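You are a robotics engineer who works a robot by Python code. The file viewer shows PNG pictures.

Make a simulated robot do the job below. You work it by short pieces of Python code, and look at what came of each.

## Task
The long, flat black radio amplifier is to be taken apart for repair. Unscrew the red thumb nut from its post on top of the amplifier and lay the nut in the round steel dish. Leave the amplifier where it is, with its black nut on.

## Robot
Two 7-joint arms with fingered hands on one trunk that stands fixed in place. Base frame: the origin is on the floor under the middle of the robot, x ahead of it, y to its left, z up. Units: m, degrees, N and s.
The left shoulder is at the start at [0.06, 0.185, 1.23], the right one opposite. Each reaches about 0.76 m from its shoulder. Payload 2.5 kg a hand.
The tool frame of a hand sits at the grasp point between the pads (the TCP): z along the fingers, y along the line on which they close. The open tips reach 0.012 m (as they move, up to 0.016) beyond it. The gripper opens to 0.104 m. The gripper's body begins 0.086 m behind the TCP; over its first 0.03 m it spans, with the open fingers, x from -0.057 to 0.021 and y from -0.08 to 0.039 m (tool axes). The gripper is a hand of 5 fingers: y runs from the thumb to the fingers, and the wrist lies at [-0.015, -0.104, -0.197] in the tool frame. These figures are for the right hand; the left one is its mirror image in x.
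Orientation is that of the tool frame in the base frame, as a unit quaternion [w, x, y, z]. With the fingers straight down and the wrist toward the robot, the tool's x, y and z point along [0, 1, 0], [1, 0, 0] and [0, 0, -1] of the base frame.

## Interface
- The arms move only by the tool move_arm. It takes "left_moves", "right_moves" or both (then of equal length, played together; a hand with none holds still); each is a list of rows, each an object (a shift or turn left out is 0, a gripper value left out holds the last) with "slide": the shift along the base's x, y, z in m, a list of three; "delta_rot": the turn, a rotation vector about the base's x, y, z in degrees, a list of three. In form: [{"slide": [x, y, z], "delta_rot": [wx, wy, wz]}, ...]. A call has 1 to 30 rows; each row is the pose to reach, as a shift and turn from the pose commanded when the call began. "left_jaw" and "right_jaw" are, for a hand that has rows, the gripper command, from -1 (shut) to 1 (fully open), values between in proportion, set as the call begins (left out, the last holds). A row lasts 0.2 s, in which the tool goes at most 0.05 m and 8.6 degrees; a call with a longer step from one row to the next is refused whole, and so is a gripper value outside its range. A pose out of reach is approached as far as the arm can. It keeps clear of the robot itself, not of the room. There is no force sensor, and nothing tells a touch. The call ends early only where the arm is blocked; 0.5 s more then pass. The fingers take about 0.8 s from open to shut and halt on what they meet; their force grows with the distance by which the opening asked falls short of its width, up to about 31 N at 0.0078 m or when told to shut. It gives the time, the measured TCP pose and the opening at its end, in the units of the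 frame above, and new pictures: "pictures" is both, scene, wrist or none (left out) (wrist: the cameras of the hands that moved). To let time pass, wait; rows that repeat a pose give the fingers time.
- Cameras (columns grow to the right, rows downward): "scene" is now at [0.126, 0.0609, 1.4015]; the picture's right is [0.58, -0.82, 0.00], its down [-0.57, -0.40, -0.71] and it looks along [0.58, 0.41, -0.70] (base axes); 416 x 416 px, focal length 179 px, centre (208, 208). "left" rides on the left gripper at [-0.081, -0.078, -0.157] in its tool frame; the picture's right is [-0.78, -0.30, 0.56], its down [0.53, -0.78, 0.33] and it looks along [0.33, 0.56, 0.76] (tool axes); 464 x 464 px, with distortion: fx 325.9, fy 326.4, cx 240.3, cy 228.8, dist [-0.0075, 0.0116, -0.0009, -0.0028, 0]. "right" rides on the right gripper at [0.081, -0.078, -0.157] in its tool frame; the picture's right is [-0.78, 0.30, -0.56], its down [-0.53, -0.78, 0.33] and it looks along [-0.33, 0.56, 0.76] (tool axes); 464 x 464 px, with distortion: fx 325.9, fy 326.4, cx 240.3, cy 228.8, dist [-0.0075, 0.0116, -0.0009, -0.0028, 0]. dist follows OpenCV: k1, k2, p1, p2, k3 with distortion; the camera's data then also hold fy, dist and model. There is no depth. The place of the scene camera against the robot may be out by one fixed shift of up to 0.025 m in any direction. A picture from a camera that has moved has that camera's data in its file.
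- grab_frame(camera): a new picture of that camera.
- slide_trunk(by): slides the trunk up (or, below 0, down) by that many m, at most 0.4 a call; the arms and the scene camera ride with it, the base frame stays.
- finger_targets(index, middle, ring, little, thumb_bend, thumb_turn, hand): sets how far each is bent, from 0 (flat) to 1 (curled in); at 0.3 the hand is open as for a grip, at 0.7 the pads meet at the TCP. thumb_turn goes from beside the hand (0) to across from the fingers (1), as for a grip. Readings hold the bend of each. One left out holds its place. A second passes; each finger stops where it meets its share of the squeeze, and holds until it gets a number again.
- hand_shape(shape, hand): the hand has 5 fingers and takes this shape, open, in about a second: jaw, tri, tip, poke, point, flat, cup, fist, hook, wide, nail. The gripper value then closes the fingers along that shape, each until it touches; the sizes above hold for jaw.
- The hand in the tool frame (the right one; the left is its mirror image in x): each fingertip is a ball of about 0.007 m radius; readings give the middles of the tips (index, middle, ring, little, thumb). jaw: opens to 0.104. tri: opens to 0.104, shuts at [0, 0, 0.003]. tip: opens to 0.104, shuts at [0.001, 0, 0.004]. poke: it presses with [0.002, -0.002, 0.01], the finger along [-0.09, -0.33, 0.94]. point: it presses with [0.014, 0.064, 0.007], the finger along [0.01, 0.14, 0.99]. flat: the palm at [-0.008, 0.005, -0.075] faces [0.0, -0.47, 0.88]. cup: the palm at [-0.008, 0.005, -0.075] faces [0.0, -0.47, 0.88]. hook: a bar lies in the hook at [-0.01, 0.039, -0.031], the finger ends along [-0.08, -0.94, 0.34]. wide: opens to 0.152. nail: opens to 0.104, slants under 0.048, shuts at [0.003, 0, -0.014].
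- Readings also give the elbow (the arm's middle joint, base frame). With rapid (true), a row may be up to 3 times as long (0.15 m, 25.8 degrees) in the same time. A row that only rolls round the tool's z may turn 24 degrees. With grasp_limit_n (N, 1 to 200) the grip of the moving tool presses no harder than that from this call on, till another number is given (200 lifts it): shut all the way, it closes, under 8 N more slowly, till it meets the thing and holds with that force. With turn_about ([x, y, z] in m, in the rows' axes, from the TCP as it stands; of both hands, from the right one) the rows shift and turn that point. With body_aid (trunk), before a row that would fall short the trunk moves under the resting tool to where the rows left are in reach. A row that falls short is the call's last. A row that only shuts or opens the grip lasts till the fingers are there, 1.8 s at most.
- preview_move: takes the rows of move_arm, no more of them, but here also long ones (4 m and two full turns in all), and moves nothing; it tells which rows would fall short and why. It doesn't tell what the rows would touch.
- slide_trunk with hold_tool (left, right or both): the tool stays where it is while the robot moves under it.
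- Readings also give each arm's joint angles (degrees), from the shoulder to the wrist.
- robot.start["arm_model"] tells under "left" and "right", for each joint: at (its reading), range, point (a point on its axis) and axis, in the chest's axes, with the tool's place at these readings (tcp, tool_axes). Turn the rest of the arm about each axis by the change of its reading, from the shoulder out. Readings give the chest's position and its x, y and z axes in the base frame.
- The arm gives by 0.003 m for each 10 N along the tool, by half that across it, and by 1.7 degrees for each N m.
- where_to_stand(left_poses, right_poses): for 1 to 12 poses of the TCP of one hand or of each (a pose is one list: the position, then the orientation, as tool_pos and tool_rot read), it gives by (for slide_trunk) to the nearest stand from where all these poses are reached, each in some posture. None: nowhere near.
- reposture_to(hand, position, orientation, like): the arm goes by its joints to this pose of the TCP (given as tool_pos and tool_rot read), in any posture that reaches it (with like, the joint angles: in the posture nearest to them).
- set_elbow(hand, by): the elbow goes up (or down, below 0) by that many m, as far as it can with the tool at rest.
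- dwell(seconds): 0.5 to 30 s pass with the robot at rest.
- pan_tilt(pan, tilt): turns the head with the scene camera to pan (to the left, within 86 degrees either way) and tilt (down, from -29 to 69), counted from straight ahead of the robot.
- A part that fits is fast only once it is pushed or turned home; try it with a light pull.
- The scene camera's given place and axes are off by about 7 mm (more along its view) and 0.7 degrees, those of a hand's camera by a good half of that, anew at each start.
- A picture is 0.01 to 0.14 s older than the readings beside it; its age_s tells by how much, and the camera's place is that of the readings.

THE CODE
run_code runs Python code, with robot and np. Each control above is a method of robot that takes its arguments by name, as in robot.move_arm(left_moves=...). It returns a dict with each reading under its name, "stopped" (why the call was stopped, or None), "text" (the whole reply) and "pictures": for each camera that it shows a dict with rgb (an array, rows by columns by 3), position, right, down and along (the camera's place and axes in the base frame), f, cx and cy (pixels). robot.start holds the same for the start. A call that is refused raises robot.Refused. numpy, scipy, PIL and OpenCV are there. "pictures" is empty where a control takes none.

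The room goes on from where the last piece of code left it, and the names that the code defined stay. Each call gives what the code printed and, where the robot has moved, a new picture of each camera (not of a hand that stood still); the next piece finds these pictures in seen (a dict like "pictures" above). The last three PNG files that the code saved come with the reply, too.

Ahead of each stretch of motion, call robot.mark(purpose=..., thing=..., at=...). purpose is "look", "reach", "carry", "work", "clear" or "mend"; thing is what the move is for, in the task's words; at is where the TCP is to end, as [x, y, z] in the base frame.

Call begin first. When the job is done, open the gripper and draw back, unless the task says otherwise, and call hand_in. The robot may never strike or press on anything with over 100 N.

Request:
begin()

```text
The code runs in /workdir/runs/start0.
clock: 0.0
left_tool_pos: [0.3226, 0.3622, 1.1978]
left_tool_rot: [0.001, 0.707, 0.707, 0.0]
left_finger_gap: 0.1036
left_shape: jaw
left_bend: [0.3, 0.3, 0.3, 0.3, 0.3, 0.97]
left_fingertips: [[-0.0056, 0.0574, 0.0038], [0.0106, 0.0592, 0.004], [0.0278, 0.0606, 0.0005], [0.043, 0.0575, -0.019], [-0.0003, -0.0594, 0.0018]]
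left_joint angles: [-21.9, 81.1, 70.4, 120.2, 91.7, -102.0, 22.3]
left_elbow: [0.0564, 0.4562, 1.2054]
right_tool_pos: [0.4402, 0.0477, 1.1241]
right_tool_rot: [-0.001, 0.707, 0.707, 0.0]
right_finger_gap: 0.1038
right_shape: jaw
right_bend: [0.3, 0.3, 0.3, 0.3, 0.3, 0.97]
right_fingertips: [[0.0058, 0.0579, 0.0025], [-0.0108, 0.0581, 0.004], [-0.0278, 0.0592, 0.0002], [-0.0434, 0.0563, -0.0189], [0.0, -0.0591, 0.0016]]
right_joint angles: [107.0, 13.3, -88.6, 102.6, -109.7, 91.0, -91.1]
right_elbow: [0.3165, -0.228, 1.308]
trunk travel left (down, up): [-0.625, 0.315]
chest position: [0.0014, -0.0004, 1.2302]
chest axes: [[1.0, 0.0004, 0.0], [-0.0004, 1.0, 0.0], [0.0, 0.0, 1.0]]
head pan, tilt: [35.3, 44.5]
at 0 s; pictures: scene, right, left
```

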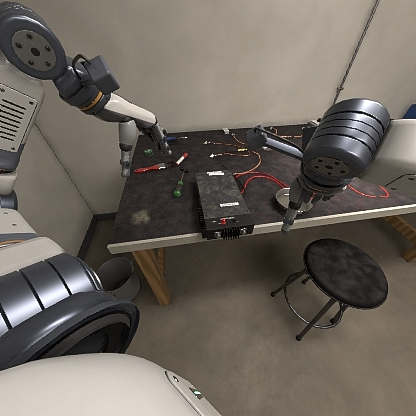

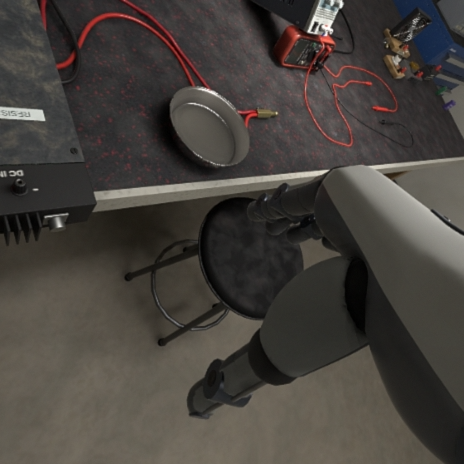

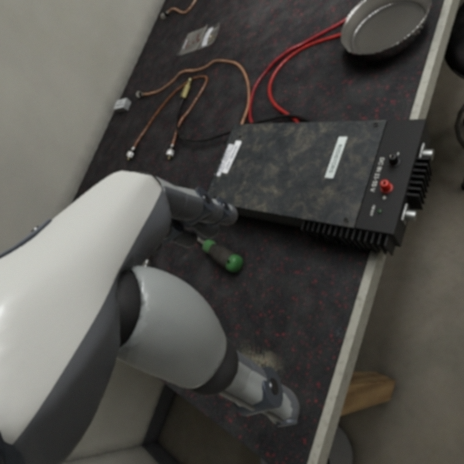

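```python
from PIL import Image
import cv2
S=robot.start
print(S.keys())
for k,v in S['pictures'].items():
    print(k,{a:b for a,b in v.items() if a!='rgb'})
print(S['arm_model'])
def crop(p,box,sc,name):
    im=Image.fromarray(p['rgb']).crop(box); im=im.resize((im.width*sc,im.height*sc),Image.BICUBIC); im.save(name)
P=S['pictures']
crop(P['scene'],(170,140,330,260),6,'a.png')
crop(P['left'],(330,110,464,260),6,'b.png')
crop(P['right'],(0,60,280,260),4,'c.png')
```

```text
dict_keys(['stopped', 'text', 'clock', 'left_tool_pos', 'left_tool_rot', 'left_finger_gap', 'left_shape', 'left_bend', 'left_fingertips', 'left_joint angles', 'left_elbow', 'right_tool_pos', 'right_tool_rot', 'right_finger_gap', 'right_shape', 'right_bend', 'right_fingertips', 'right_joint angles', 'right_elbow', 'trunk travel left (down, up)', 'chest position', 'chest axes', 'head pan, tilt', 'pictures', 'arm_model'])
scene {'position': array([0.126 , 0.0609, 1.4015]), 'right': array([ 0.578 , -0.8161,  0.    ]), 'down': array([-0.5715, -0.4048, -0.7138]), 'along': array([ 0.5825,  0.4126, -0.7003]), 'f': 178.8, 'cx': 208.0, 'cy': 208.0, 'age_s': 0.024}
right {'position': array([0.3612, 0.1301, 1.2804]), 'right': array([ 0.2955, -0.7762,  0.5569]), 'down': array([-0.7771, -0.5344, -0.3326]), 'along': array([ 0.5558, -0.3344, -0.761 ]), 'f': 325.9, 'cx': 240.3, 'cy': 228.8, 'fy': 326.4, 'dist': array([-0.0075,  0.0116, -0.0009, -0.0028,  0.    ]), 'model': 'radial', 'age_s': 0.028}
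left {'position': array([0.2471, 0.2803, 1.3559]), 'right': array([-0.2964, -0.7754, -0.5576]), 'down': array([-0.777 ,  0.5352, -0.3315]), 'along': array([ 0.5554,  0.335 , -0.7611]), 'f': 325.9, 'cx': 240.3, 'cy': 228.8, 'fy': 326.4, 'dist': array([-0.0075,  0.0116, -0.0009, -0.0028,  0.    ]), 'model': 'radial', 'age_s': 0.032}
{'left': {'at': [-21.9, 81.14, 70.4, 120.23, 91.67, -101.96, 22.33], 'range': [[-66.0, 170.0], [-23.0, 147.0], [-147.0, 147.0], [2.0, 144.0], [-164.0, 164.0], [-115.0, 115.0], [-172.0, 172.0]], 'point': [[0.06, 0.1262, 0.0], [0.06, 0.185, 0.0], [0.0554, 0.265, -0.0116], [0.0577, 0.4547, -0.0238], [0.113, 0.4423, 0.0402], [0.2187, 0.3765, 0.1658], [0.2518, 0.3765, 0.1218]], 'axis': [[0.0, -1.0, 0.0], [0.9278, 0.0, -0.3731], [0.0575, -0.9881, 0.1429], [0.7504, -0.0517, -0.6589], [-0.5978, 0.3721, -0.71], [-0.3036, -0.9248, -0.2291], [-0.6019, -0.0002, 0.7986]], 'slides': [False, False, False, False, False, False, False], 'tcp': [0.3232, 0.3615, -0.0315], 'tool_axes': [[0.0002, 1.0, 0.0005], [1.0, -0.0002, 0.0001], [0.0001, 0.0005, -1.0]]}, 'right': {'at': [106.97, 13.31, -88.61, 102.59, -109.72, 91.04, -91.09], 'range': [[-66.0, 170.0], [-23.0, 147.0], [-147.0, 147.0], [2.0, 144.0], [-164.0, 164.0], [-115.0, 115.0], [-172.0, 172.0]], 'point': [[0.06, -0.1262, 0.0], [0.06, -0.185, 0.0], [0.1354, -0.2036, 0.023], [0.3156, -0.2277, 0.0785], [0.3351, -0.1448, 0.0866], [0.336, 0.032, 0.0913], [0.3691, 0.032, 0.0474]], 'axis': [[0.0, -1.0, 0.0], [0.2919, 0.0, -0.9565], [0.9308, -0.2302, 0.284], [-0.2971, -0.0237, 0.9545], [0.0049, 0.9996, 0.0263], [-0.7986, 0.0198, -0.6016], [0.6017, 0.0, -0.7987]], 'slides': [False, False, False, False, False, False, False], 'tcp': [0.4404, 0.047, -0.106], 'tool_axes': [[0.0006, 1.0, 0.0004], [1.0, -0.0006, -0.0001],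 [-0.0001, 0.0004, -1.0]]}}
at 0 s; pictures: a.png, b.png, c.png
```

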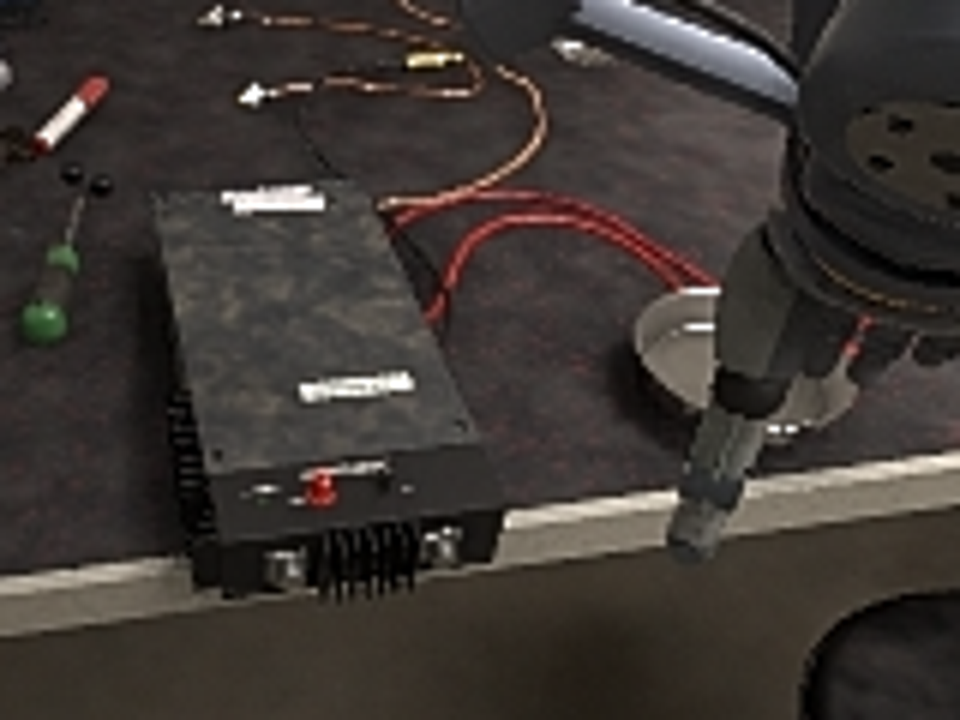

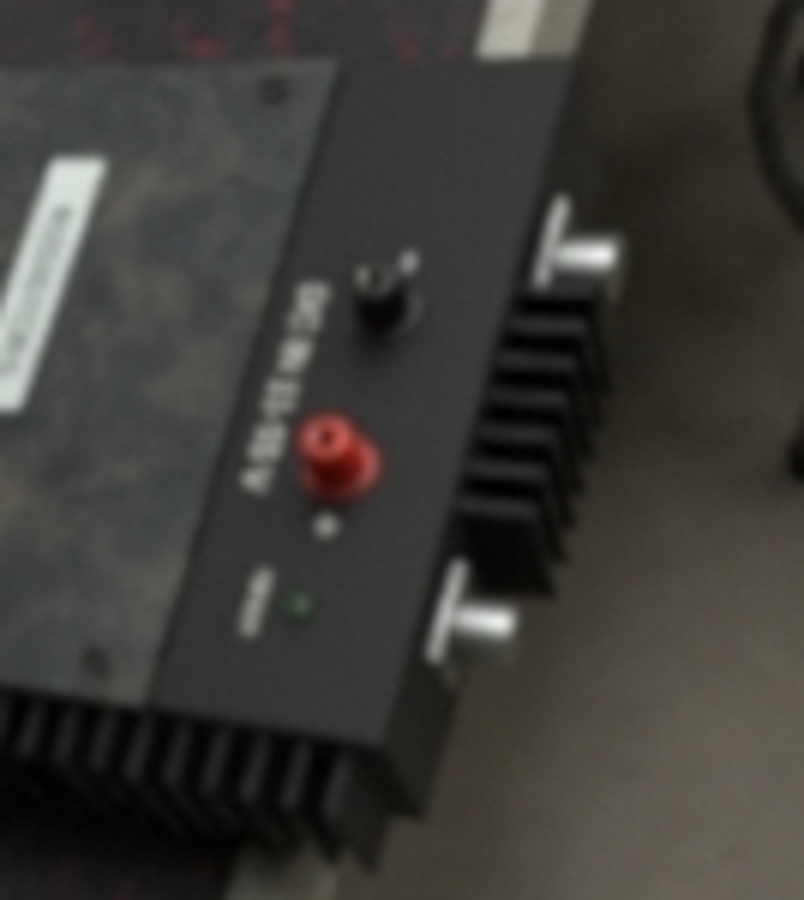

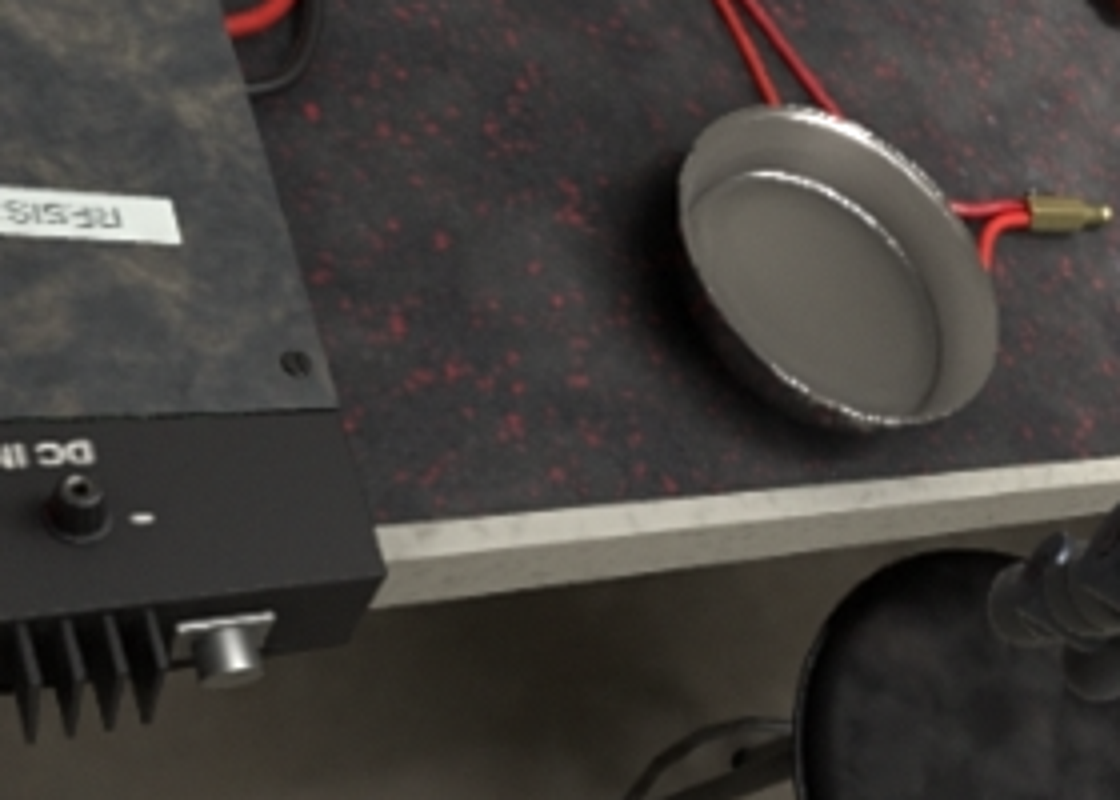

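```python
from scipy.spatial.transform import Rotation as R
def ray(p,u,v):
    if 'dist' in p:
        K=np.array([[p['f'],0,p['cx']],[0,p['fy'],p['cy']],[0,0,1]])
        x,y=cv2.undistortPoints(np.array([[[u,v]]],float),K,np.array(p['dist'],float))[0,0]
    else:
        x,y=(u-p['cx'])/p['f'],(v-p['cy'])/p['f']
    d=np.array(p['along'])+x*np.array(p['right'])+y*np.array(p['down'])
    return np.array(p['position']),d/np.linalg.norm(d)
def tri(obs):
    A=np.zeros((3,3));b=np.zeros(3);rs=[]
    for p,u,v in obs:
        o,d=ray(p,u,v);M=np.eye(3)-np.outer(d,d);A+=M;b+=M@o;rs.append((o,M))
    X=np.linalg.solve(A,b)
    return X.round(4),[round(float(np.linalg.norm(M@(X-o))),4) for o,M in rs]
def onz(p,u,v,z):
    o,d=ray(p,u,v);return (o+d*(z-o[2])/d[2]).round(4)
def proj(p,X):
    X=np.atleast_2d(X)-p['position']
    c=np.stack([X@p['right'],X@p['down'],X@p['along']],1)
    if 'dist' in p:
        K=np.array([[p['f'],0,p['cx']],[0,p['fy'],p['cy']],[0,0,1]])
        return cv2.projectPoints(c,np.zeros(3),np.zeros(3),K,np.array(p['dist'],float))[0][:,0]
    return np.stack([c[:,0]/c[:,2]*p['f']+p['cx'],c[:,1]/c[:,2]*p['f']+p['cy']],1)
L=lambda u,v:(P['left'],330+u/6,110+v/6)
Rr=lambda u,v:(P['right'],u/4,60+v/4)
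Sc=lambda u,v:(P['scene'],170+u/6,140+v/6)
print('black top',tri([L(376,277),Rr(78,488)]))
print('minus',tri([L(408,262),Rr(142,519)]))
print('screw',tri([L(275,91),Rr(296,363)]),tri([L(275,91),Rr(296,363),Sc(460,426)]))
print('corner',tri([L(577,58),Rr(385,573)]),tri([L(577,58),Rr(385,573),Sc(503,507)]))
print('plate corner',tri([L(338,60),Rr(337,408)]))
print('label',tri([L(107,158),Rr(181,244)]),tri([L(55,156),Rr(171,199)]))
print('red top',tri([L(326,437),Sc(320,478)]))
crop(P['left'],(320,0,464,100),7,'b.png')
```

```text
black top (array([0.5096, 0.2143, 0.9338]), [0.0003, 0.0003])
minus (array([0.52  , 0.2037, 0.9141]), [0.0001, 0.0001])
screw (array([0.5851, 0.2012, 0.914 ]), [0.0004, 0.0004]) (array([0.5678, 0.2029, 0.9435]), [0.0054, 0.0072, 0.0066])
corner (array([0.5428, 0.1484, 0.9128]), [0.0006, 0.0006]) (array([0.5256, 0.1544, 0.9454]), [0.0051, 0.0076, 0.0057])
plate corner (array([0.5806, 0.1856, 0.9142]), [0.0004, 0.0004])
label (array([0.5961, 0.2423, 0.9172]), [0.0001, 0.0001]) (array([0.6071, 0.2522, 0.9169]), [0.0002, 0.0002])
red top (array([0.4656, 0.2446, 0.9693]), [0.0039, 0.0039])
at 0 s; pictures: b.png
```

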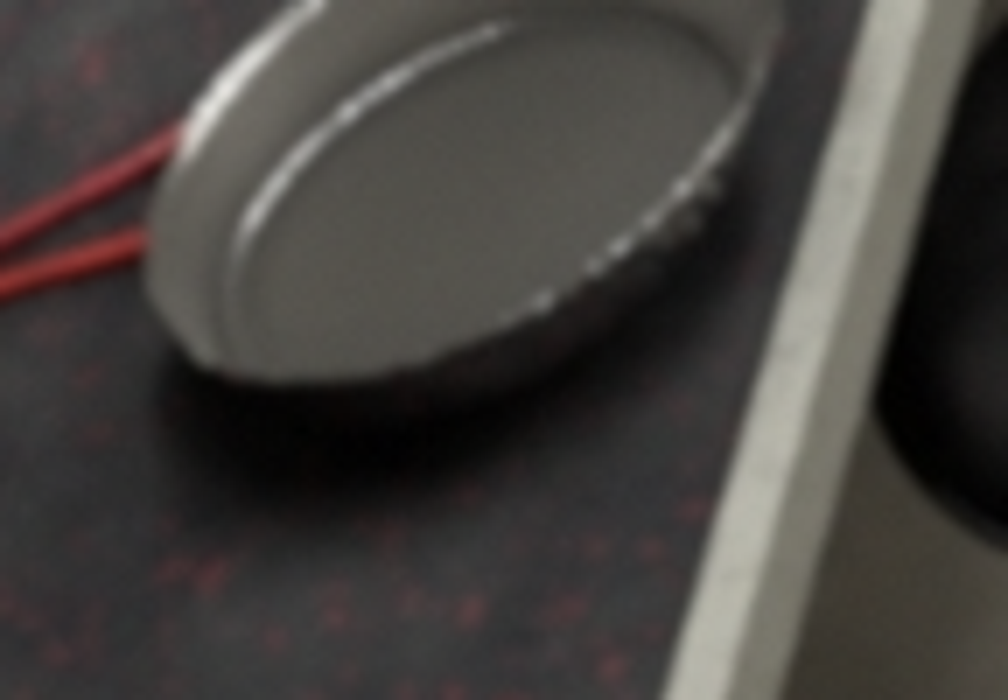

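```python
print('red top',onz(*L(326,437),0.934),'red base',onz(*L(340,466),0.916), onz(*L(300,437),0.934),onz(*L(352,437),0.934),onz(*L(326,414),0.934))
from scipy.optimize import least_squares
L2=lambda u,v:(P['left'],320+u/7,v/7)
rimR=[Rr(*q) for q in [(680,190),(700,140),(760,108),(830,115),(900,160),(960,220),(995,300),(990,370),(950,413),(880,422),(800,388),(730,315),(690,245)]]
rimL=[L2(*q) for q in [(310,5),(230,75),(175,160),(146,260),(165,325),(220,372),(310,383),(420,360),(540,303),(640,230),(720,145),(770,65)]]
def res(x):
    return [np.linalg.norm(onz(*o,x[2])[:2]-x[:2])-x[3] for o in rimR+rimL]
def onz(p,u,v,z):
    o,d=ray(p,u,v);return (o+d*(z-o[2])/d[2])
r=least_squares(res,[0.7,0.0,0.88,0.06]);print(r.x,np.round(r.fun,4))
# table edge
for z in [0.83,0.84,0.85,0.86,0.87]:
    a=onz(*Rr(380,527),z);b=onz(*Rr(1118,457),z);c=onz(*L2(868,0),z);d=onz(*L2(664,698),z)
    t=(b-a)/np.linalg.norm(b-a);print(z,a.round(3),b.round(3),np.cross(t,c-a)[2],np.cross(t,d-a)[2])
print(tri([Rr(775,105),L2(150,240)]))
for q in [(385,745),(577,58),(155,700),(338,60)]: print(onz(*L(*q),0.914).round(4))
```

```text
red top [0.4811 0.2431 0.934 ] red base [0.4826 0.2429 0.916 ] [0.4847 0.2474 0.934 ] [0.4775 0.2389 0.934 ] [0.486  0.2402 0.934 ]
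[0.79100586 0.07452401 0.89121886 0.07546129] [ 0.0015  0.0009  0.0007  0.0018 -0.0015  0.0009  0.001   0.0005  0.0003
  0.0005 -0.0003 -0.0028 -0.0003 -0.003  -0.0006 -0.0011  0.0002  0.0003
  0.0012  0.0004 -0.0005 -0.0012 -0.0009  0.0001  0.0017]
0.83 [0.599 0.163 0.83 ] [ 0.87  -0.109  0.83 ] -0.0017262675206681788 -0.002292983377108093
0.84 [0.594 0.162 0.84 ] [ 0.859 -0.103  0.84 ] -0.0006012515211973046 -0.0011571912632344639
0.85 [0.588 0.162 0.85 ] [ 0.848 -0.098  0.85 ] 0.0005237644782737083 -2.1399149360890046e-05
0.86 [0.583 0.161 0.86 ] [ 0.836 -0.093  0.86 ] 0.0016487804777444715 0.0011143929645126525
0.87 [0.578 0.16  0.87 ] [ 0.825 -0.088  0.87 ] 0.002773796477215401 0.0022501850783862992
(array([0.8435, 0.1351, 0.8842]), [0.0024, 0.0024])
[0.4193 0.27   0.914 ]
[0.5414 0.1485 0.914 ]
[0.4571 0.306  0.914 ]
[0.5812 0.1857 0.914 ]
at 0 s; pictures: none, as the robot has not moved
```

```python
def q2R(q): return R.from_quat([q[1],q[2],q[3],q[0]])
def R2q(r):
    q=r.as_quat(); return [float(q[3]),float(q[0]),float(q[1]),float(q[2])]
R0=R.from_matrix(np.array([[0,1,0],[1,0,0],[0,0,-1.]]).T)
def Rz(a): return R.from_euler('z',a,degrees=True)
nut=np.array([0.481,0.243,0.928])
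p0=np.array(S['left_tool_pos'])
for sgn in (-1,1):
    rows=[{'slide':list(nut-p0),'delta_rot':[0,0,0]}]+[{'slide':list(nut-p0),'delta_rot':list(Rz(sgn*a).as_rotvec(degrees=True))} for a in range(15,181,15)]
    r=robot.preview_move(left_moves=rows);print(sgn,r['text'],'\n')
for tilt in (20,30,40,50):
  for pos in ([0.79,0.075,0.87],[0.76,0.08,0.87]):
    Rt=Rz(-9)*R.from_euler('y',-tilt,degrees=True)*R0
    r=robot.where_to_stand(left_poses=[pos+R2q(Rt)]);print(tilt,pos,r['text'])
```

```text
-1 left hand would fall short: row 11, 12, 13 (row 11: joint 4 at its end (1 is at the shoulder); short by 0.001 m and 12.0 degrees; the last pose is in reach with the trunk moved by -0.05 m; with body_aid the robot looks for a place from which the rows are in reach)
left fingertips at the last pose, as now bent (base frame): [[0.424, 0.248, 0.926], [0.423, 0.231, 0.925], [0.422, 0.214, 0.929], [0.425, 0.199, 0.948], [0.541, 0.242, 0.927]] 

1 left hand would fall short: row 13 (row 13: joint 6, 7 at its end (1 is at the shoulder); short by 0.002 m and 8.0 degrees; the last pose is in reach with the trunk moved by -0.05 m; with body_aid the robot looks for a place from which the rows are in reach)
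left fingertips at the last pose, as now bent (base frame): [[0.424, 0.248, 0.926], [0.423, 0.231, 0.925], [0.422, 0.214, 0.929], [0.425, 0.199, 0.948], [0.541, 0.242, 0.927]] 

20 [0.79, 0.075, 0.87] by: None
20 [0.76, 0.08, 0.87] by: None
30 [0.79, 0.075, 0.87] by: None
30 [0.76, 0.08, 0.87] by: None
40 [0.79, 0.075, 0.87] by: None
40 [0.76, 0.08, 0.87] by: -0.3
50 [0.79, 0.075, 0.87] by: None
50 [0.76, 0.08, 0.87] by: -0.3
at 0 s; pictures: scene
```

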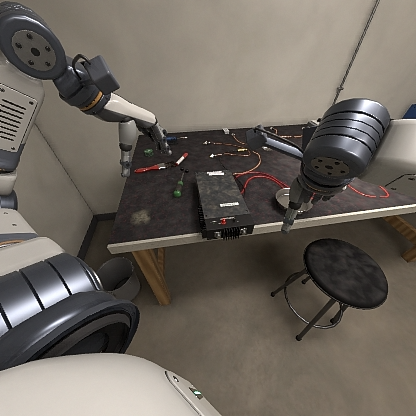

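```python
AM=S['arm_model']
def fk(side,q,chest=np.array([0,0,1.23]),allp=False):
    m=AM[side];Rc=np.eye(3);t=np.zeros(3);pts=[]
    for i in range(7):
        a=np.array(m['axis'][i]);a/=np.linalg.norm(a);p=np.array(m['point'][i])
        pts.append(Rc@p+t+chest)
        Ri=R.from_rotvec(a*np.radians(q[i]-m['at'][i])).as_matrix()
        t=Rc@(p-Ri@p)+t;Rc=Rc@Ri
    out=(Rc@np.array(m['tcp'])+t+chest,Rc@np.array(m['tool_axes']).T)
    return out+(np.array(pts),) if allp else out
for j4 in (2,10,20,30,40,60):
    q=list(AM['left']['at']);q[3]=j4
    _,_,pts=fk('left',q,allp=True);print(j4,np.linalg.norm(pts[5]-pts[1]).round(4))
p,Rm,pts=fk('left',AM['left']['at'],allp=True);wl=Rm.T@(pts[5]-p);print(wl)
for zs in (1.1,1.05,1.0,0.95):
  for x in (0.79,0.77,0.75):
    print(zs,x,[ (t,float(np.linalg.norm(np.array([x,0.08,0.87])+(Rz(-9)*R.from_euler('y',-t,degrees=True)*R0).apply(wl)-np.array([0.06,0.185,zs])).round(3))) for t in (20,30,40,50,60)])
```

```text
2 0.5306
10 0.5315
20 0.5289
30 0.5223
40 0.5117
60 0.479
[ 0.01507775 -0.10448327 -0.19730295]
1.1 0.79 [(20, 0.578), (30, 0.56), (40, 0.551), (50, 0.551), (60, 0.561)]
1.1 0.77 [(20, 0.558), (30, 0.541), (40, 0.532), (50, 0.532), (60, 0.543)]
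1.1 0.75 [(20, 0.539), (30, 0.521), (40, 0.513), (50, 0.514), (60, 0.524)]
1.05 0.79 [(20, 0.573), (30, 0.552), (40, 0.54), (50, 0.537), (60, 0.543)]
1.05 0.77 [(20, 0.553), (30, 0.533), (40, 0.52), (50, 0.517), (60, 0.524)]
1.05 0.75 [(20, 0.533), (30, 0.513), (40, 0.501), (50, 0.498), (60, 0.505)]
1.0 0.79 [(20, 0.573), (30, 0.549), (40, 0.533), (50, 0.526), (60, 0.529)]
1.0 0.77 [(20, 0.553), (30, 0.529), (40, 0.513), (50, 0.507), (60, 0.51)]
1.0 0.75 [(20, 0.533), (30, 0.509), (40, 0.494), (50, 0.487), (60, 0.491)]
0.95 0.79 [(20, 0.577), (30, 0.55), (40, 0.531), (50, 0.521), (60, 0.52)]
0.95 0.77 [(20, 0.557), (30, 0.53), (40, 0.511), (50, 0.501), (60, 0.5)]
0.95 0.75 [(20, 0.537), (30, 0.511), (40, 0.491), (50, 0.481), (60, 0.481)]
at 0 s; pictures: none, as the robot has not moved
```

```python
rng=np.array(AM['left']['range'])
def ik(pos,Rm,q0,zs,w=0.002):
    ch=np.array([0,0,zs]);mid=rng.mean(1);half=(rng[:,1]-rng[:,0])/2
    def f(q):
        p,M=fk('left',q,ch)
        return np.r_[(p-pos)*10,R.from_matrix(M@Rm.T).as_rotvec(),w*((q-mid)/half)**3,2e-5*(q-q0)]
    r=least_squares(f,np.clip(q0,rng[:,0]+.1,rng[:,1]-.1),bounds=(rng[:,0],rng[:,1]))
    return r.x,np.linalg.norm(r.fun[:6])
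for zs in (1.23,1.13,1.04):
    print('zs',zs)
    qa,_=ik(nut,R0.as_matrix(),np.array(AM['left']['at']),zs)
    for sgn in(-1,1):
        q=qa
        for a in range(0,181,15):
            q,e=ik(nut,(Rz(sgn*a)*R0).as_matrix(),q,zs)
            if a%45==0 or a==120: print(sgn*a,q.round(0),round(e,3),fk('left',q,np.array([0,0,zs]),True)[2][3].round(2))
for t in (20,25,30,35):
  for x in (0.745,0.755,0.765):
    Rt=Rz(-9)*R.from_euler('y',-t,degrees=True)*R0
    print(t,x,robot.where_to_stand(left_poses=[[x,0.08,0.875]+R2q(Rt)])['text'])
```

```text
zs 1.23
0 [ 21.  43. -19. 109.  33. -77.  27.] 0.0 [0.15 0.36 1.05]
-45 [ 32.  52. -29.  91.  76. -66. -29.] 0.0 [0.17 0.39 1.09]
-90 [ 56.  45. -50.  61.  99. -86. -83.] 0.0 [0.24 0.36 1.13]
-120 [  72.   32.  -70.   35.  106. -101. -117.] 0.0 [0.29 0.31 1.16]
-135 [  76.   21.  -76.   16.  102. -109. -138.] 0.0 [0.31 0.26 1.17]
-180 [  78.   15.  -87.   22.   90. -114. -172.] 0.043 [0.32 0.24 1.18]
0 [ 21.  43. -19. 109.  33. -77.  27.] 0.0 [0.15 0.36 1.05]
45 [  41.   42.  -48.  106.   20. -101.   84.] 0.0 [0.21 0.35 1.08]
90 [  80.   34.  -97.   84.   60. -106.  140.] 0.0 [0.29 0.32 1.19]
120 [  88.   24. -111.   63.   85. -104.  158.] 0.0 [0.31 0.28 1.21]
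135 [  87.   20. -113.   51.   93. -106.  164.] 0.0 [0.32 0.26 1.21]
180 [  80.    5. -147.    2.  145. -114.  172.] 0.063 [0.32 0.2  1.17]
zs 1.13
0 [-45. 124.  32. 113.  69. -42.  65.] 0.0 [0.19 0.4  1.23]
-45 [-53. 120.  38.  96. 127. -37. -33.] 0.0 [0.18 0.41 1.21]
-90 [-66. 134.  43.  66. 157. -70. -94.] 0.0 [0.25 0.37 1.2 ]
-120 [ -66.  147.   33.   56.  164.  -84. -123.] 0.086 [0.28 0.32 1.21]
-135 [ -66.  147.   35.   57.  159.  -87. -133.] 0.156 [0.28 0.32 1.21]
-180 [ -66.  147.   47.   66.  133.  -93. -161.] 0.289 [0.28 0.32 1.21]
0 [-45. 124.  32. 113.  69. -42.  65.] 0.0 [0.19 0.4  1.23]
45 [-54. 139.  42. 110.  71. -72. 113.] 0.0 [0.24 0.35 1.24]
90 [-66. 147.  55.  91.  87. -95. 141.] 0.054 [0.28 0.32 1.22]
120 [-66. 147.  54.  83. 100. -96. 160.] 0.201 [0.28 0.32 1.21]
135 [-66. 147.  53.  79. 108. -96. 170.] 0.25 [0.28 0.32 1.21]
180 [-66. 147.  38.  58. 145. -94. 172.] 0.467 [0.28 0.32 1.21]
zs 1.04
0 [-36. 122.  41. 110.  86. -54.  50.] 0.0 [0.16 0.41 1.16]
-45 [-44. 120.  45.  93. 127. -52. -28.] 0.0 [0.17 0.41 1.14]
-90 [-61. 133.  56.  63. 149. -83. -83.] 0.0 [0.24 0.37 1.12]
-120 [ -66.  147.   50.   43.  156. -104. -114.] 0.025 [0.28 0.32 1.12]
-135 [ -66.  147.   54.   45.  149. -106. -125.] 0.109 [0.28 0.32 1.12]
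-180 [ -66.  147.   65.   57.  125. -113. -158.] 0.254 [0.28 0.32 1.13]
0 [-36. 122.  41. 110.  86. -54.  50.] 0.0 [0.16 0.41 1.16]
45 [-43. 138.  47. 107.  82. -80. 101.] 0.0 [0.21 0.36 1.18]
90 [ -64.  147.   68.   85.   86. -112.  133.] 0.0 [0.28 0.32 1.14]
120 [ -66.  147.   70.   77.   96. -115.  155.] 0.155 [0.28 0.32 1.13]
135 [ -66.  147.   69.   72.  103. -115.  167.] 0.211 [0.28 0.32 1.13]
180 [ -63.  147.   52.   50.  136. -112.  172.] 0.503 [0.28 0.32 1.13]
20 0.745 by: None
20 0.755 by: None
20 0.765 by: None
25 0.745 by: None
25 0.755 by: None
25 0.765 by: None
30 0.745 by: None
30 0.755 by: None
30 0.765 by: None
35 0.745 by: -0.2
35 0.755 by: None
35 0.765 by: None
at 0 s; pictures: scene
```

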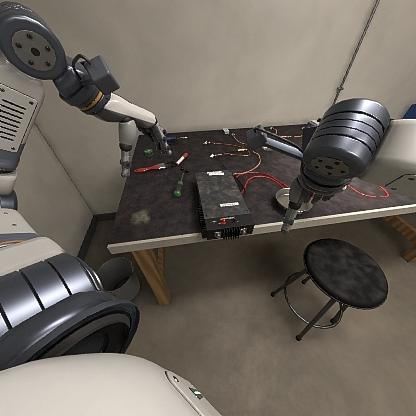

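```python
cmd={'left':[np.array(S['left_tool_pos']),q2R(S['left_tool_rot'])],'right':[np.array(S['right_tool_pos']),q2R(S['right_tool_rot'])]}
def prof(n):
    if n<=2: return np.arange(1,n+1)/n
    w=np.ones(n);w[0]=w[-1]=0.55
    return np.cumsum(w)/w.sum()
def nrows(d,a,v=0.045,w=8.3):
    n=1
    while True:
        m=np.diff(np.r_[0,prof(n)]).max()
        if d*m<=v and a*m<=w: return n
        n+=1
def rows_to(h,pos,rot,n=None,v=0.045,w=8.3):
    d=np.array(pos)-cmd[h][0];rv=(rot*cmd[h][1].inv()).as_rotvec(degrees=True)
    n=n or nrows(np.linalg.norm(d),np.linalg.norm(rv),v,w)
    return [{'slide':[float(x) for x in d*s],'delta_rot':[float(x) for x in rv*s]} for s in prof(n)]
def commit(h,rows):
    cmd[h]=[cmd[h][0]+np.array(rows[-1]['slide']),R.from_rotvec(rows[-1]['delta_rot'],degrees=True)*cmd[h][1]]
def yawof(r): return (q2R(r['left_tool_rot'])*R0.inv()).as_rotvec(degrees=True).round(2)
def brief(r):
    print(r['stopped'],'t',r['clock'],'pos',r['left_tool_pos'],'rot',yawof(r),'gap',r['left_finger_gap'],'q',r['left_joint angles'],'elbow',r['left_elbow'],'chest',r['chest position'])
views=[(S['pictures']['left'],S)]
tgt=np.array([0.455,0.265,1.03])
lr=rows_to('left',tgt,Rz(-35)*R0)
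rr=rows_to('right',[0.42,-0.20,1.124],cmd['right'][1],n=len(lr))
print(len(lr),robot.preview_move(left_moves=lr,right_moves=rr)['text'])
robot.mark(purpose='reach',thing='red thumb nut',at=[0.481,0.243,0.93])
r=robot.hand_shape(shape='tip',hand='left');print(r['left_fingertips'],r['left_bend'])
r=robot.move_arm(left_moves=lr,right_moves=rr,left_jaw=-0.4,pictures='both');commit('left',lr);commit('right',rr)
print(r['text']);views.append((r['pictures']['left'],r))
```

```text
7 every row is in reach
left fingertips at the last pose, as now bent (base frame): [[0.5, 0.226, 1.028], [0.51, 0.239, 1.027], [0.521, 0.253, 1.031], [0.527, 0.267, 1.05], [0.407, 0.298, 1.029]]
right fingertips at the last pose, as now bent (base frame): [[0.478, -0.195, 1.121], [0.479, -0.212, 1.12], [0.479, -0.229, 1.124], [0.477, -0.244, 1.143], [0.361, -0.201, 1.122]]
[[-0.0001, 0.0582, 0.003], [0.0091, -0.0027, -0.0429], [0.0259, -0.008, -0.0502], [0.0359, -0.009, -0.0551], [-0.0003, -0.0594, 0.0018]] [0.31, 0.9, 0.92, 0.92, 0.3, 0.97]
clock: 2.9
left_tool_pos: [0.4548, 0.2613, 1.0326]
left_tool_rot: [0.0, 0.887, 0.461, 0.0]
left_finger_gap: 0.0304
left_shape: tip
left_bend: [0.58, 0.93, 0.95, 0.96, 0.58, 1.0]
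left_fingertips: [[-0.0006, 0.0226, 0.0033], [0.0091, -0.0036, -0.047], [0.0245, -0.0078, -0.0561], [0.0357, -0.008, -0.0622], [-0.0005, -0.023, 0.0032]]
left_joint angles: [-53.0, 107.6, 45.0, 105.9, 103.6, -41.6, -9.7]
left_elbow: [0.1457, 0.4386, 1.2791]
right_tool_pos: [0.4187, -0.1974, 1.123]
right_tool_rot: [-0.001, 0.706, 0.708, 0.001]
right_finger_gap: 0.1038
right_shape: jaw
right_bend: [0.3, 0.3, 0.3, 0.3, 0.3, 0.97]
right_fingertips: [[0.0058, 0.0579, 0.0025], [-0.0108, 0.0581, 0.004], [-0.0278, 0.0592, 0.0002], [-0.0434, 0.0563, -0.0189], [0.0, -0.0591, 0.0016]]
right_joint angles: [104.9, 67.7, -85.6, 127.5, -106.4, 82.3, -119.5]
right_elbow: [0.1749, -0.4261, 1.2636]
left joints allow a turn about the tool's z of: [90.0, -130.0]
right joints allow a turn about the tool's z of: [310.0, -30.0]
trunk travel left (down, up): [-0.625, 0.315]
chest position: [-0.0001, 0.0005, 1.232]
chest axes: [[1.0, -0.0001, 0.0001], [0.0001, 1.0, -0.0001], [-0.0001, 0.0001, 1.0]]
head pan, tilt: [35.3, 44.5]
at 3 s; pictures: scene, right, left
```

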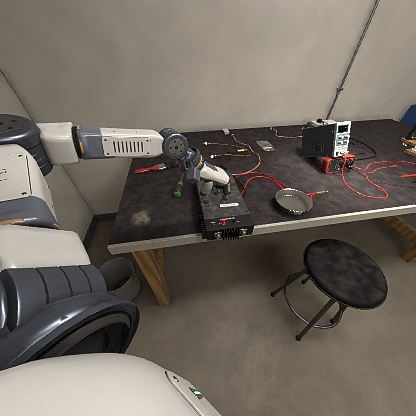

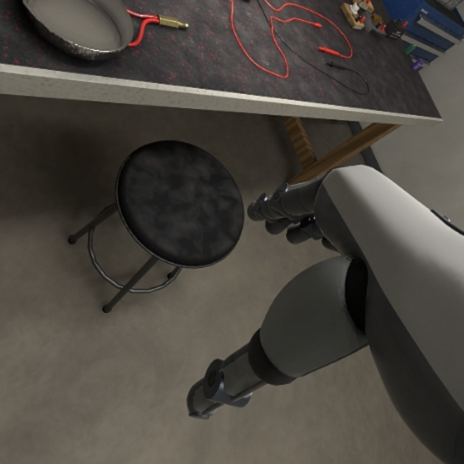

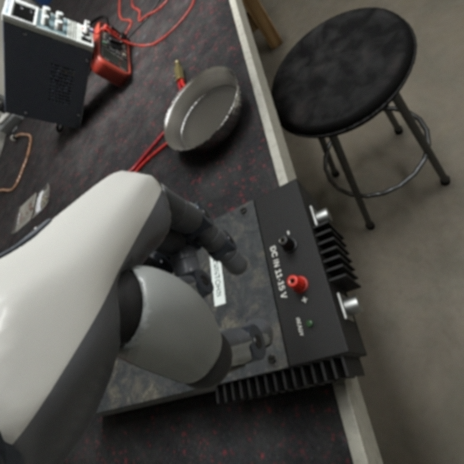

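```python
p1=views[1][0];print({a:b for a,b in p1.items() if a!='rgb'})
crop(p1,(220,170,380,380),5,'a.png')
crop(p1,(150,50,270,170),7,'b.png')
for a in (-100,-110,-120):
    lr=rows_to('left',[0.481,0.243,0.97],Rz(a)*R0)
    base=np.array([0.481,0.243,0.93])-cmd['left'][0]
    rows=lr+[{'slide':list(base),'delta_rot':lr[-1]['delta_rot']}]+[{'slide':list(base),'delta_rot':[0,0,b+35]} for b in range(a+20,141,20)]
    print(a,len(lr),robot.preview_move(left_moves=rows)['text'][:300])
```

```text
{'position': array([0.3474, 0.2412, 1.1895]), 'right': array([-0.6881, -0.4648, -0.5571]), 'down': array([-0.3286,  0.8843, -0.3319]), 'along': array([ 0.6469, -0.0453, -0.7612]), 'f': 325.9, 'cx': 240.3, 'cy': 228.8, 'fy': 326.4, 'dist': array([-0.0075,  0.0116, -0.0009, -0.0028,  0.    ]), 'model': 'radial', 'age_s': 0.029}
-100 9 left hand would fall short: row 8, 9, 10, 11, 12, 15, 16, 17, 18, 19, 20, 21, 22 (row 8: joint 1, 5 at its end (1 is at the shoulder); short by 0.011 m and 9.0 degrees; another posture of the arm reaches the last pose; with body_aid the robot looks for a place from which the rows are in reach)
left 
-110 10 left hand would fall short: row 8, 9, 10, 11, 12, 13, 14, 16, 17, 18, 19, 20, 21, 22, 23 (row 8: joint 1, 5 at its end (1 is at the shoulder); short by 0.009 m and 8.0 degrees; another posture of the arm reaches the last pose; with body_aid the robot looks for a place from which the rows are in reac
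-120 12 left hand would fall short: row 9, 10, 11, 12, 13, 14, 15, 16, 19, 20, 21, 22, 23, 24, 25, 26 (row 9: joint 1, 5 at its end (1 is at the shoulder); short by 0.009 m and 8.0 degrees; another posture of the arm reaches the last pose; with body_aid the robot looks for a place from which the rows are in
at 3 s; pictures: scene, a.png, b.png
```

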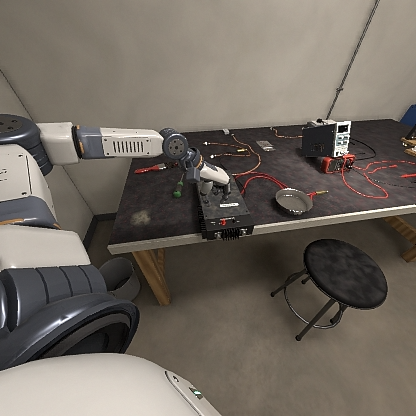

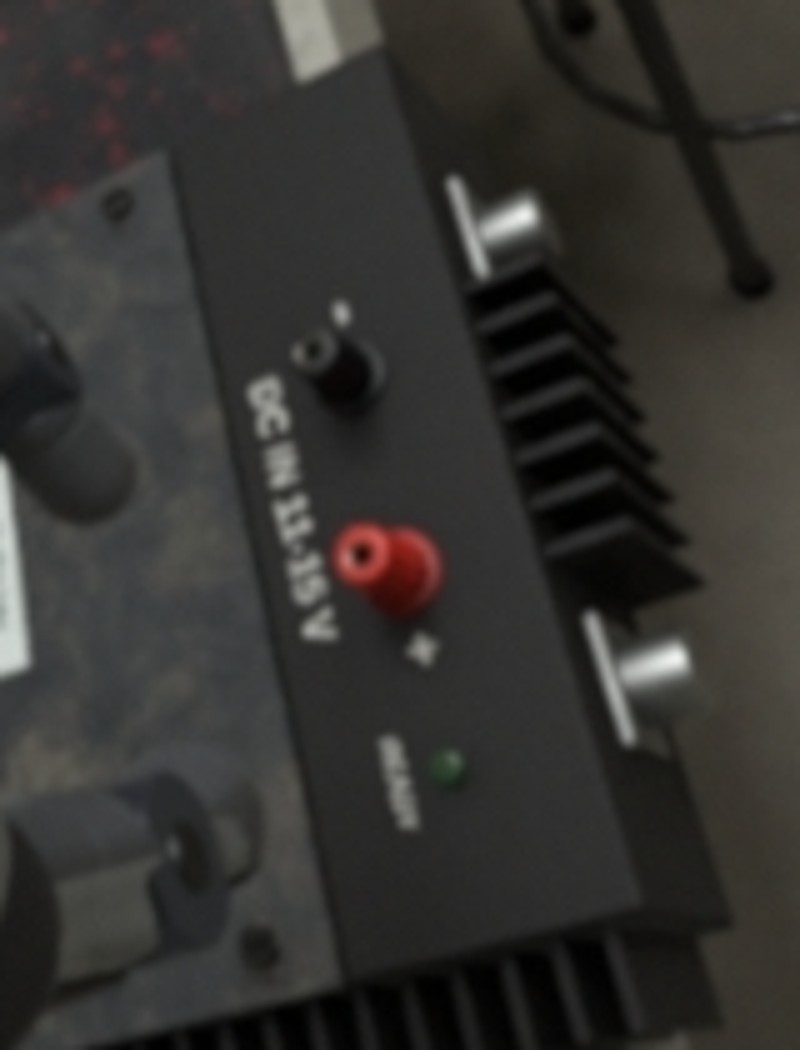

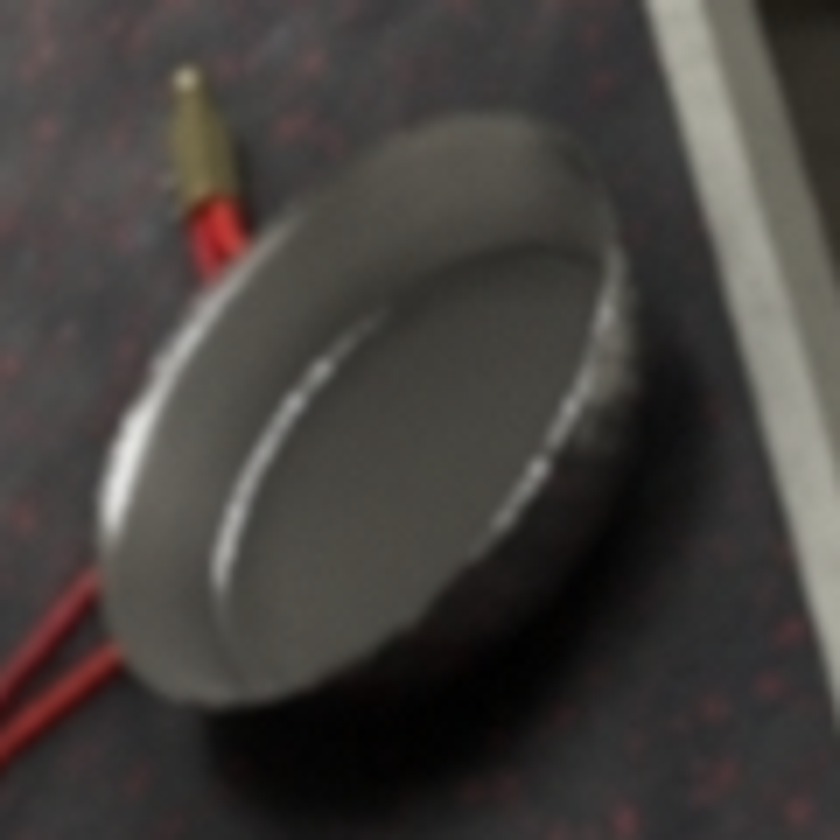

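```python
def camnom(h):
    s=1 if h=='right' else -1
    pp=S['pictures'][h];Rt=q2R(S[h+'_tool_rot'])
    M=Rt.inv().apply(np.array([pp['right'],pp['down'],pp['along']])).T
    return np.array([s*0.081,-0.078,-0.157]),R.from_matrix(M)
CN={h:camnom(h) for h in('left','right')}
def mkcam(h,pos,rot,e=np.zeros(6)):
    c,Rc=CN[h];M=(rot*Rc*R.from_rotvec(e[3:])).as_matrix()
    return dict(position=pos+rot.apply(c+e[:3]),right=M[:,0],down=M[:,1],along=M[:,2],f=325.9,fy=326.4,cx=240.3,cy=228.8,dist=P['left']['dist'])
def uv(box,sc,d): return {k:(box[0]+u/sc,box[1]+v/sc) for k,(u,v) in d.items()}
OBS=[('left',np.array(S['left_tool_pos']),q2R(S['left_tool_rot']),uv((330,110),6,dict(red=(326,437),black=(376,277),minus=(408,262),plus=(326,525),led=(299,604),s1=(275,91),s2=(96,662),c1=(577,58),c2=(385,745),pc1=(338,60),pc2=(152,703)))),
('right',np.array(S['right_tool_pos']),q2R(S['right_tool_rot']),uv((0,60),4,dict(black=(78,488),minus=(142,519),s1=(296,363),c1=(385,573),pc1=(337,408)))),
('left',cmd['left'][0].copy(),cmd['left'][1],uv((220,170),5,dict(red=(362,554),black=(315,351),minus=(341,313),plus=(423,650),led=(448,768),s1=(118,205),s2=(259,950),c1=(384,45),c2=(640,905),pc1=(167,150),pc2=(343,984))))]
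def BA(OBS,flat=('minus','plus','c1','c2','pc1','pc2','s1','s2')):
    names=sorted({k for o in OBS for k in o[3]});n=len(names);m=len(OBS)
    X0=np.array([tri([(mkcam(o[0],o[1],o[2]),*o[3][k]) for o in OBS if k in o[3]])[0] if sum(k in o[3] for o in OBS)>1 else [0.5,0.24,0.914] for k in names])
    def un(x): return x[:3*n].reshape(n,3),{'left':x[3*n:3*n+6],'right':x[3*n+6:3*n+12]},x[3*n+12:].reshape(m,6)
    def cams(x):
        X,E,D=un(x)
        return [mkcam(o[0],o[1]+d[:3],R.from_rotvec(d[3:])*o[2],E[o[0]]) for o,d in zip(OBS,D)]
    def f(x):
        X,E,D=un(x);r=[]
        for o,c in zip(OBS,cams(x)):
            ks=list(o[3]);r.append(((proj(c,X[[names.index(k) for k in ks]])-np.array([o[3][k] for k in ks]))/0.5).ravel())
        for h in E: r+= [E[h][:3]/0.0025,E[h][3:]/np.radians(0.3)]
        r+=[(D[:,:3]/0.0005).ravel(),(D[:,3:]/np.radians(0.1)).ravel()]
        z=X[[names.index(k) for k in flat if k in names],2];r.append((z-z.mean())/0.0007)
        return np.concatenate(r)
    s=least_squares(f,np.r_[X0.ravel(),np.zeros(12+6*m)],x_scale=1e-3)
    X,E,D=un(s.x);C=np.sqrt(np.diag(np.linalg.inv(s.jac.T@s.jac)))
    for i,k in enumerate(names): print(k,X[i].round(4),C[3*i:3*i+3].round(4))
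    print('mount',E['left'][:3].round(4),np.degrees(E['left'][3:]).round(2),'cost',s.cost, 'D',D[:,:3].round(4))
    return dict(zip(names,X)),E,cams(s.x)
X,E,cams=BA(OBS)
qa=np.array(views[1][1]['left_joint angles'])
qb,e=ik(np.array([0.481,0.243,1.0]),(Rz(-110)*R0).as_matrix(),np.array([67,37,-63,45,104,-96,-106.]),1.23);print(qb.round(),e)
for s in np.linspace(0,1,9):
    p,M,pts=fk('left',qa+(qb-qa)*s,allp=True);print(p.round(3),M[:,2].round(2),pts[3].round(2))
```

```text
black [0.5123 0.2174 0.9372] [0.0029 0.0018 0.0039]
c1 [0.5447 0.1521 0.9176] [0.0032 0.0018 0.004 ]
c2 [0.4241 0.2726 0.9179] [0.0021 0.0018 0.004 ]
led [0.4602 0.2702 0.9221] [0.0032 0.0019 0.0063]
minus [0.5228 0.2069 0.9181] [0.0029 0.0018 0.004 ]
pc1 [0.583  0.189  0.9179] [0.0035 0.0019 0.004 ]
pc2 [0.4607 0.3102 0.9181] [0.0024 0.002  0.004 ]
plus [0.4758 0.2556 0.9179] [0.0025 0.0018 0.004 ]
red [0.4863 0.2456 0.9339] [0.0048 0.0018 0.0082]
s1 [0.5878 0.2045 0.918 ] [0.0036 0.0019 0.004 ]
s2 [0.4773 0.315  0.9179] [0.0025 0.0021 0.004 ]
mount [-0.0012  0.0054  0.0005] [ 0.19 -0.4  -0.1 ] cost 13.280552050411341 D [[-0.      0.0003 -0.    ]
 [ 0.      0.0001  0.    ]
 [-0.     -0.0004  0.    ]]
[  77.   42.  -70.   51.  112. -100.  -99.] 3.830602465643024e-06
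[0.455 0.262 1.029] [ 0.  0. -1.] [0.14 0.44 1.28]
[0.442 0.358 1.029] [-0.01  0.08 -1.  ] [0.11 0.45 1.26]
[0.416 0.414 1.009] [-0.05  0.07 -1.  ] [0.08 0.45 1.23]
[0.397 0.426 0.977] [-0.09  0.   -1.  ] [0.08 0.45 1.2 ]
[0.395 0.403 0.945] [-0.11 -0.07 -0.99] [0.1  0.44 1.16]
[0.409 0.358 0.927] [-0.12 -0.13 -0.98] [0.13 0.43 1.14]
[0.431 0.308 0.93 ] [-0.11 -0.13 -0.98] [0.18 0.41 1.13]
[0.456 0.267 0.955] [-0.07 -0.09 -0.99] [0.23 0.38 1.15]
[0.481 0.243 1.   ] [ 0.  0. -1.] [0.27 0.35 1.19]
at 3 s; pictures: none, as the robot has not moved
```

```python
robot.mark(purpose='reach',thing='red thumb nut',at=[0.484,0.246,0.93])
r=robot.set_elbow(hand='left',by=-0.16);brief(r);print(r['text'][-500:])
for a in (-100,-110,-120):
    lr=rows_to('left',[0.484,0.246,0.97],Rz(a)*R0)
    base=np.array([0.484,0.246,0.93])-cmd['left'][0]
    rows=lr+[{'slide':list(base),'delta_rot':lr[-1]['delta_rot']}]+[{'slide':list(base),'delta_rot':[0,0,b+35]} for b in range(a+20,141,20)]
    print(a,len(lr),robot.preview_move(left_moves=rows)['text'][:300])
```

```text
None t 3.9 pos [0.4548, 0.2616, 1.0328] rot [  0.33  -0.16 -34.97] gap 0.0318 q [-65.0, 104.9, 60.1, 106.0, 99.3, -46.2, -8.2] elbow [0.1423, 0.4401, 1.2574] chest [-0.0003, 0.0004, 1.2319]
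hape: jaw
right_bend: [0.3, 0.3, 0.3, 0.3, 0.3, 0.97]
right_fingertips: [[0.0058, 0.0579, 0.0025], [-0.0108, 0.0581, 0.004], [-0.0278, 0.0592, 0.0002], [-0.0434, 0.0563, -0.0189], [0.0, -0.0591, 0.0016]]
right_joint angles: [105.1, 67.6, -85.5, 127.3, -106.3, 82.6, -119.5]
right_elbow: [0.1758, -0.4257, 1.2647]
trunk travel left (down, up): [-0.625, 0.315]
chest position: [-0.0003, 0.0004, 1.2319]
chest axes: [[1.0, 0.0, 0.0], [0.0, 1.0, 0.0001], [0.0, -0.0001, 1.0]]
head pan, tilt: [35.3, 44.5]
-100 9 left hand would fall short: row 7, 8, 9, 10, 11, 12, 15, 16, 17, 18, 19, 20, 21, 22 (row 7: joint 1, 5 at its end (1 is at the shoulder); short by 0.004 m and 3.0 degrees; another posture of the arm reaches the last pose; with body_aid the robot looks for a place from which the rows are in reach)
le
-110 10 left hand would fall short: row 8, 9, 10, 11, 12, 13, 14, 16, 17, 18, 19, 20, 21, 22, 23 (row 8: joint 1, 5 at its end (1 is at the shoulder); short by 0.01 m and 8.0 degrees; another posture of the arm reaches the last pose; with body_aid the robot looks for a place from which the rows are in reach
-120 12 left hand would fall short: row 8, 9, 10, 11, 12, 13, 14, 15, 16, 19, 20, 21, 22, 23, 24, 25, 26 (row 8: joint 1, 5 at its end (1 is at the shoulder); short by 0.003 m and 2.0 degrees; another posture of the arm reaches the last pose; with body_aid the robot looks for a place from which the rows are
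at 4 s; pictures: scene
```

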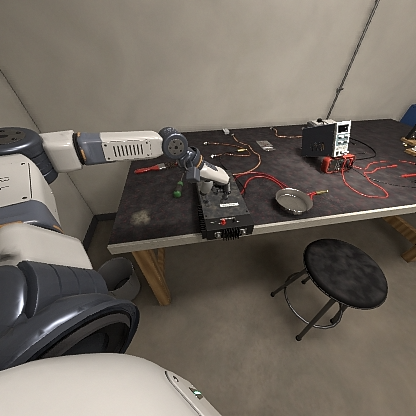

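```python
qa=np.array(r['left_joint angles'])
def ikq1(pos,Rm,q0,q1,zs=1.23):
    ch=np.array([0,0,zs])
    def f(q):
        p,M=fk('left',q,ch)
        return np.r_[(p-pos)*10,R.from_matrix(M@Rm.T).as_rotvec(),0.01*(q[0]-q1)]
    s=least_squares(f,np.clip(q0,rng[:,0]+.1,rng[:,1]-.1),bounds=(rng[:,0],rng[:,1]))
    return s.x,np.linalg.norm(s.fun)
for yaw in (-70,-90,-110):
  for z in (1.02,1.05):
    for q1 in (30,45,60,75,90,105,120):
        q,e=ikq1(np.array([0.484,0.246,z]),(Rz(yaw)*R0).as_matrix(),np.array([q1,42,-q1,51,112,-100,-99.]),q1)
        if e>1e-3: continue
        path=np.array([fk('left',qa+(q-qa)*s)[0] for s in np.linspace(0,1,21)])
        print(yaw,z,q.round(),'minz',path[:,2].min().round(3),'maxy',path[:,1].max().round(3),'elbow',fk('left',q,allp=True)[2][3].round(2))
```

```text
-70 1.02 [ 60.  54. -45.  79.  99. -83. -53.] minz 0.986 maxy 0.404 elbow [0.21 0.4  1.16]
-70 1.02 [ 75.  60. -70.  79. 111. -73. -56.] minz 0.984 maxy 0.388 elbow [0.21 0.41 1.2 ]
-70 1.02 [ 90.  61. -93.  79. 122. -66. -59.] minz 0.979 maxy 0.376 elbow [0.21 0.41 1.23]
-70 1.02 [ 105.   59. -115.   79.  134.  -60.  -65.] minz 0.97 maxy 0.363 elbow [0.21 0.41 1.26]
-70 1.02 [ 120.   52. -142.   79.  153.  -53.  -76.] minz 0.957 maxy 0.346 elbow [0.22 0.39 1.3 ]
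-70 1.05 [ 60.  52. -37.  79.  95. -90. -50.] minz 1.004 maxy 0.409 elbow [0.22 0.39 1.16]
-70 1.05 [ 75.  59. -64.  79. 109. -79. -53.] minz 1.003 maxy 0.39 elbow [0.21 0.41 1.2 ]
-70 1.05 [ 90.  61. -86.  79. 119. -71. -56.] minz 0.998 maxy 0.378 elbow [0.21 0.41 1.23]
-70 1.05 [ 105.   60. -109.   79.  130.  -65.  -61.] minz 0.989 maxy 0.366 elbow [0.21 0.41 1.26]
-70 1.05 [ 120.   55. -133.   79.  146.  -58.  -69.] minz 0.976 maxy 0.351 elbow [0.21 0.4  1.3 ]
-90 1.02 [  60.   41.  -32.   65.   90. -103.  -74.] minz 0.964 maxy 0.446 elbow [0.25 0.36 1.14]
-90 1.02 [ 75.  50. -66.  65. 112. -89. -77.] minz 0.962 maxy 0.414 elbow [0.24 0.38 1.19]
-90 1.02 [ 90.  52. -93.  65. 128. -80. -82.] minz 0.953 maxy 0.394 elbow [0.24 0.39 1.23]
-90 1.02 [ 105.   49. -121.   65.  146.  -73.  -89.] minz 0.938 maxy 0.375 elbow [0.25 0.38 1.27]
-90 1.05 [  60.   35.  -18.   65.   79. -114.  -72.] minz 0.977 maxy 0.463 elbow [0.27 0.33 1.13]
-90 1.05 [ 75.  49. -58.  65. 108. -95. -73.] minz 0.98 maxy 0.418 elbow [0.25 0.38 1.19]
-90 1.05 [ 90.  52. -86.  65. 124. -86. -78.] minz 0.972 maxy 0.398 elbow [0.24 0.39 1.23]
-90 1.05 [ 105.   51. -113.   65.  141.  -78.  -85.] minz 0.958 maxy 0.38 elbow [0.24 0.38 1.27]
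-110 1.02 [  75.   39.  -57.   49.  103. -107.  -97.] minz 0.933 maxy 0.45 elbow [0.28 0.34 1.18]
-110 1.02 [  90.   42.  -94.   49.  128.  -96. -102.] minz 0.919 maxy 0.416 elbow [0.27 0.35 1.23]
-110 1.02 [ 105.   37. -131.   49.  156.  -88. -112.] minz 0.895 maxy 0.385 elbow [0.28 0.34 1.28]
-110 1.05 [  75.   37.  -47.   49.   96. -113.  -94.] minz 0.951 maxy 0.458 elbow [0.28 0.34 1.19]
-110 1.05 [  90.   42.  -85.   49.  123. -101.  -98.] minz 0.938 maxy 0.421 elbow [0.27 0.35 1.23]
-110 1.05 [ 105.   39. -121.   49.  149.  -92. -107.] minz 0.916 maxy 0.392 elbow [0.27 0.34 1.28]
at 4 s; pictures: none, as the robot has not moved
```

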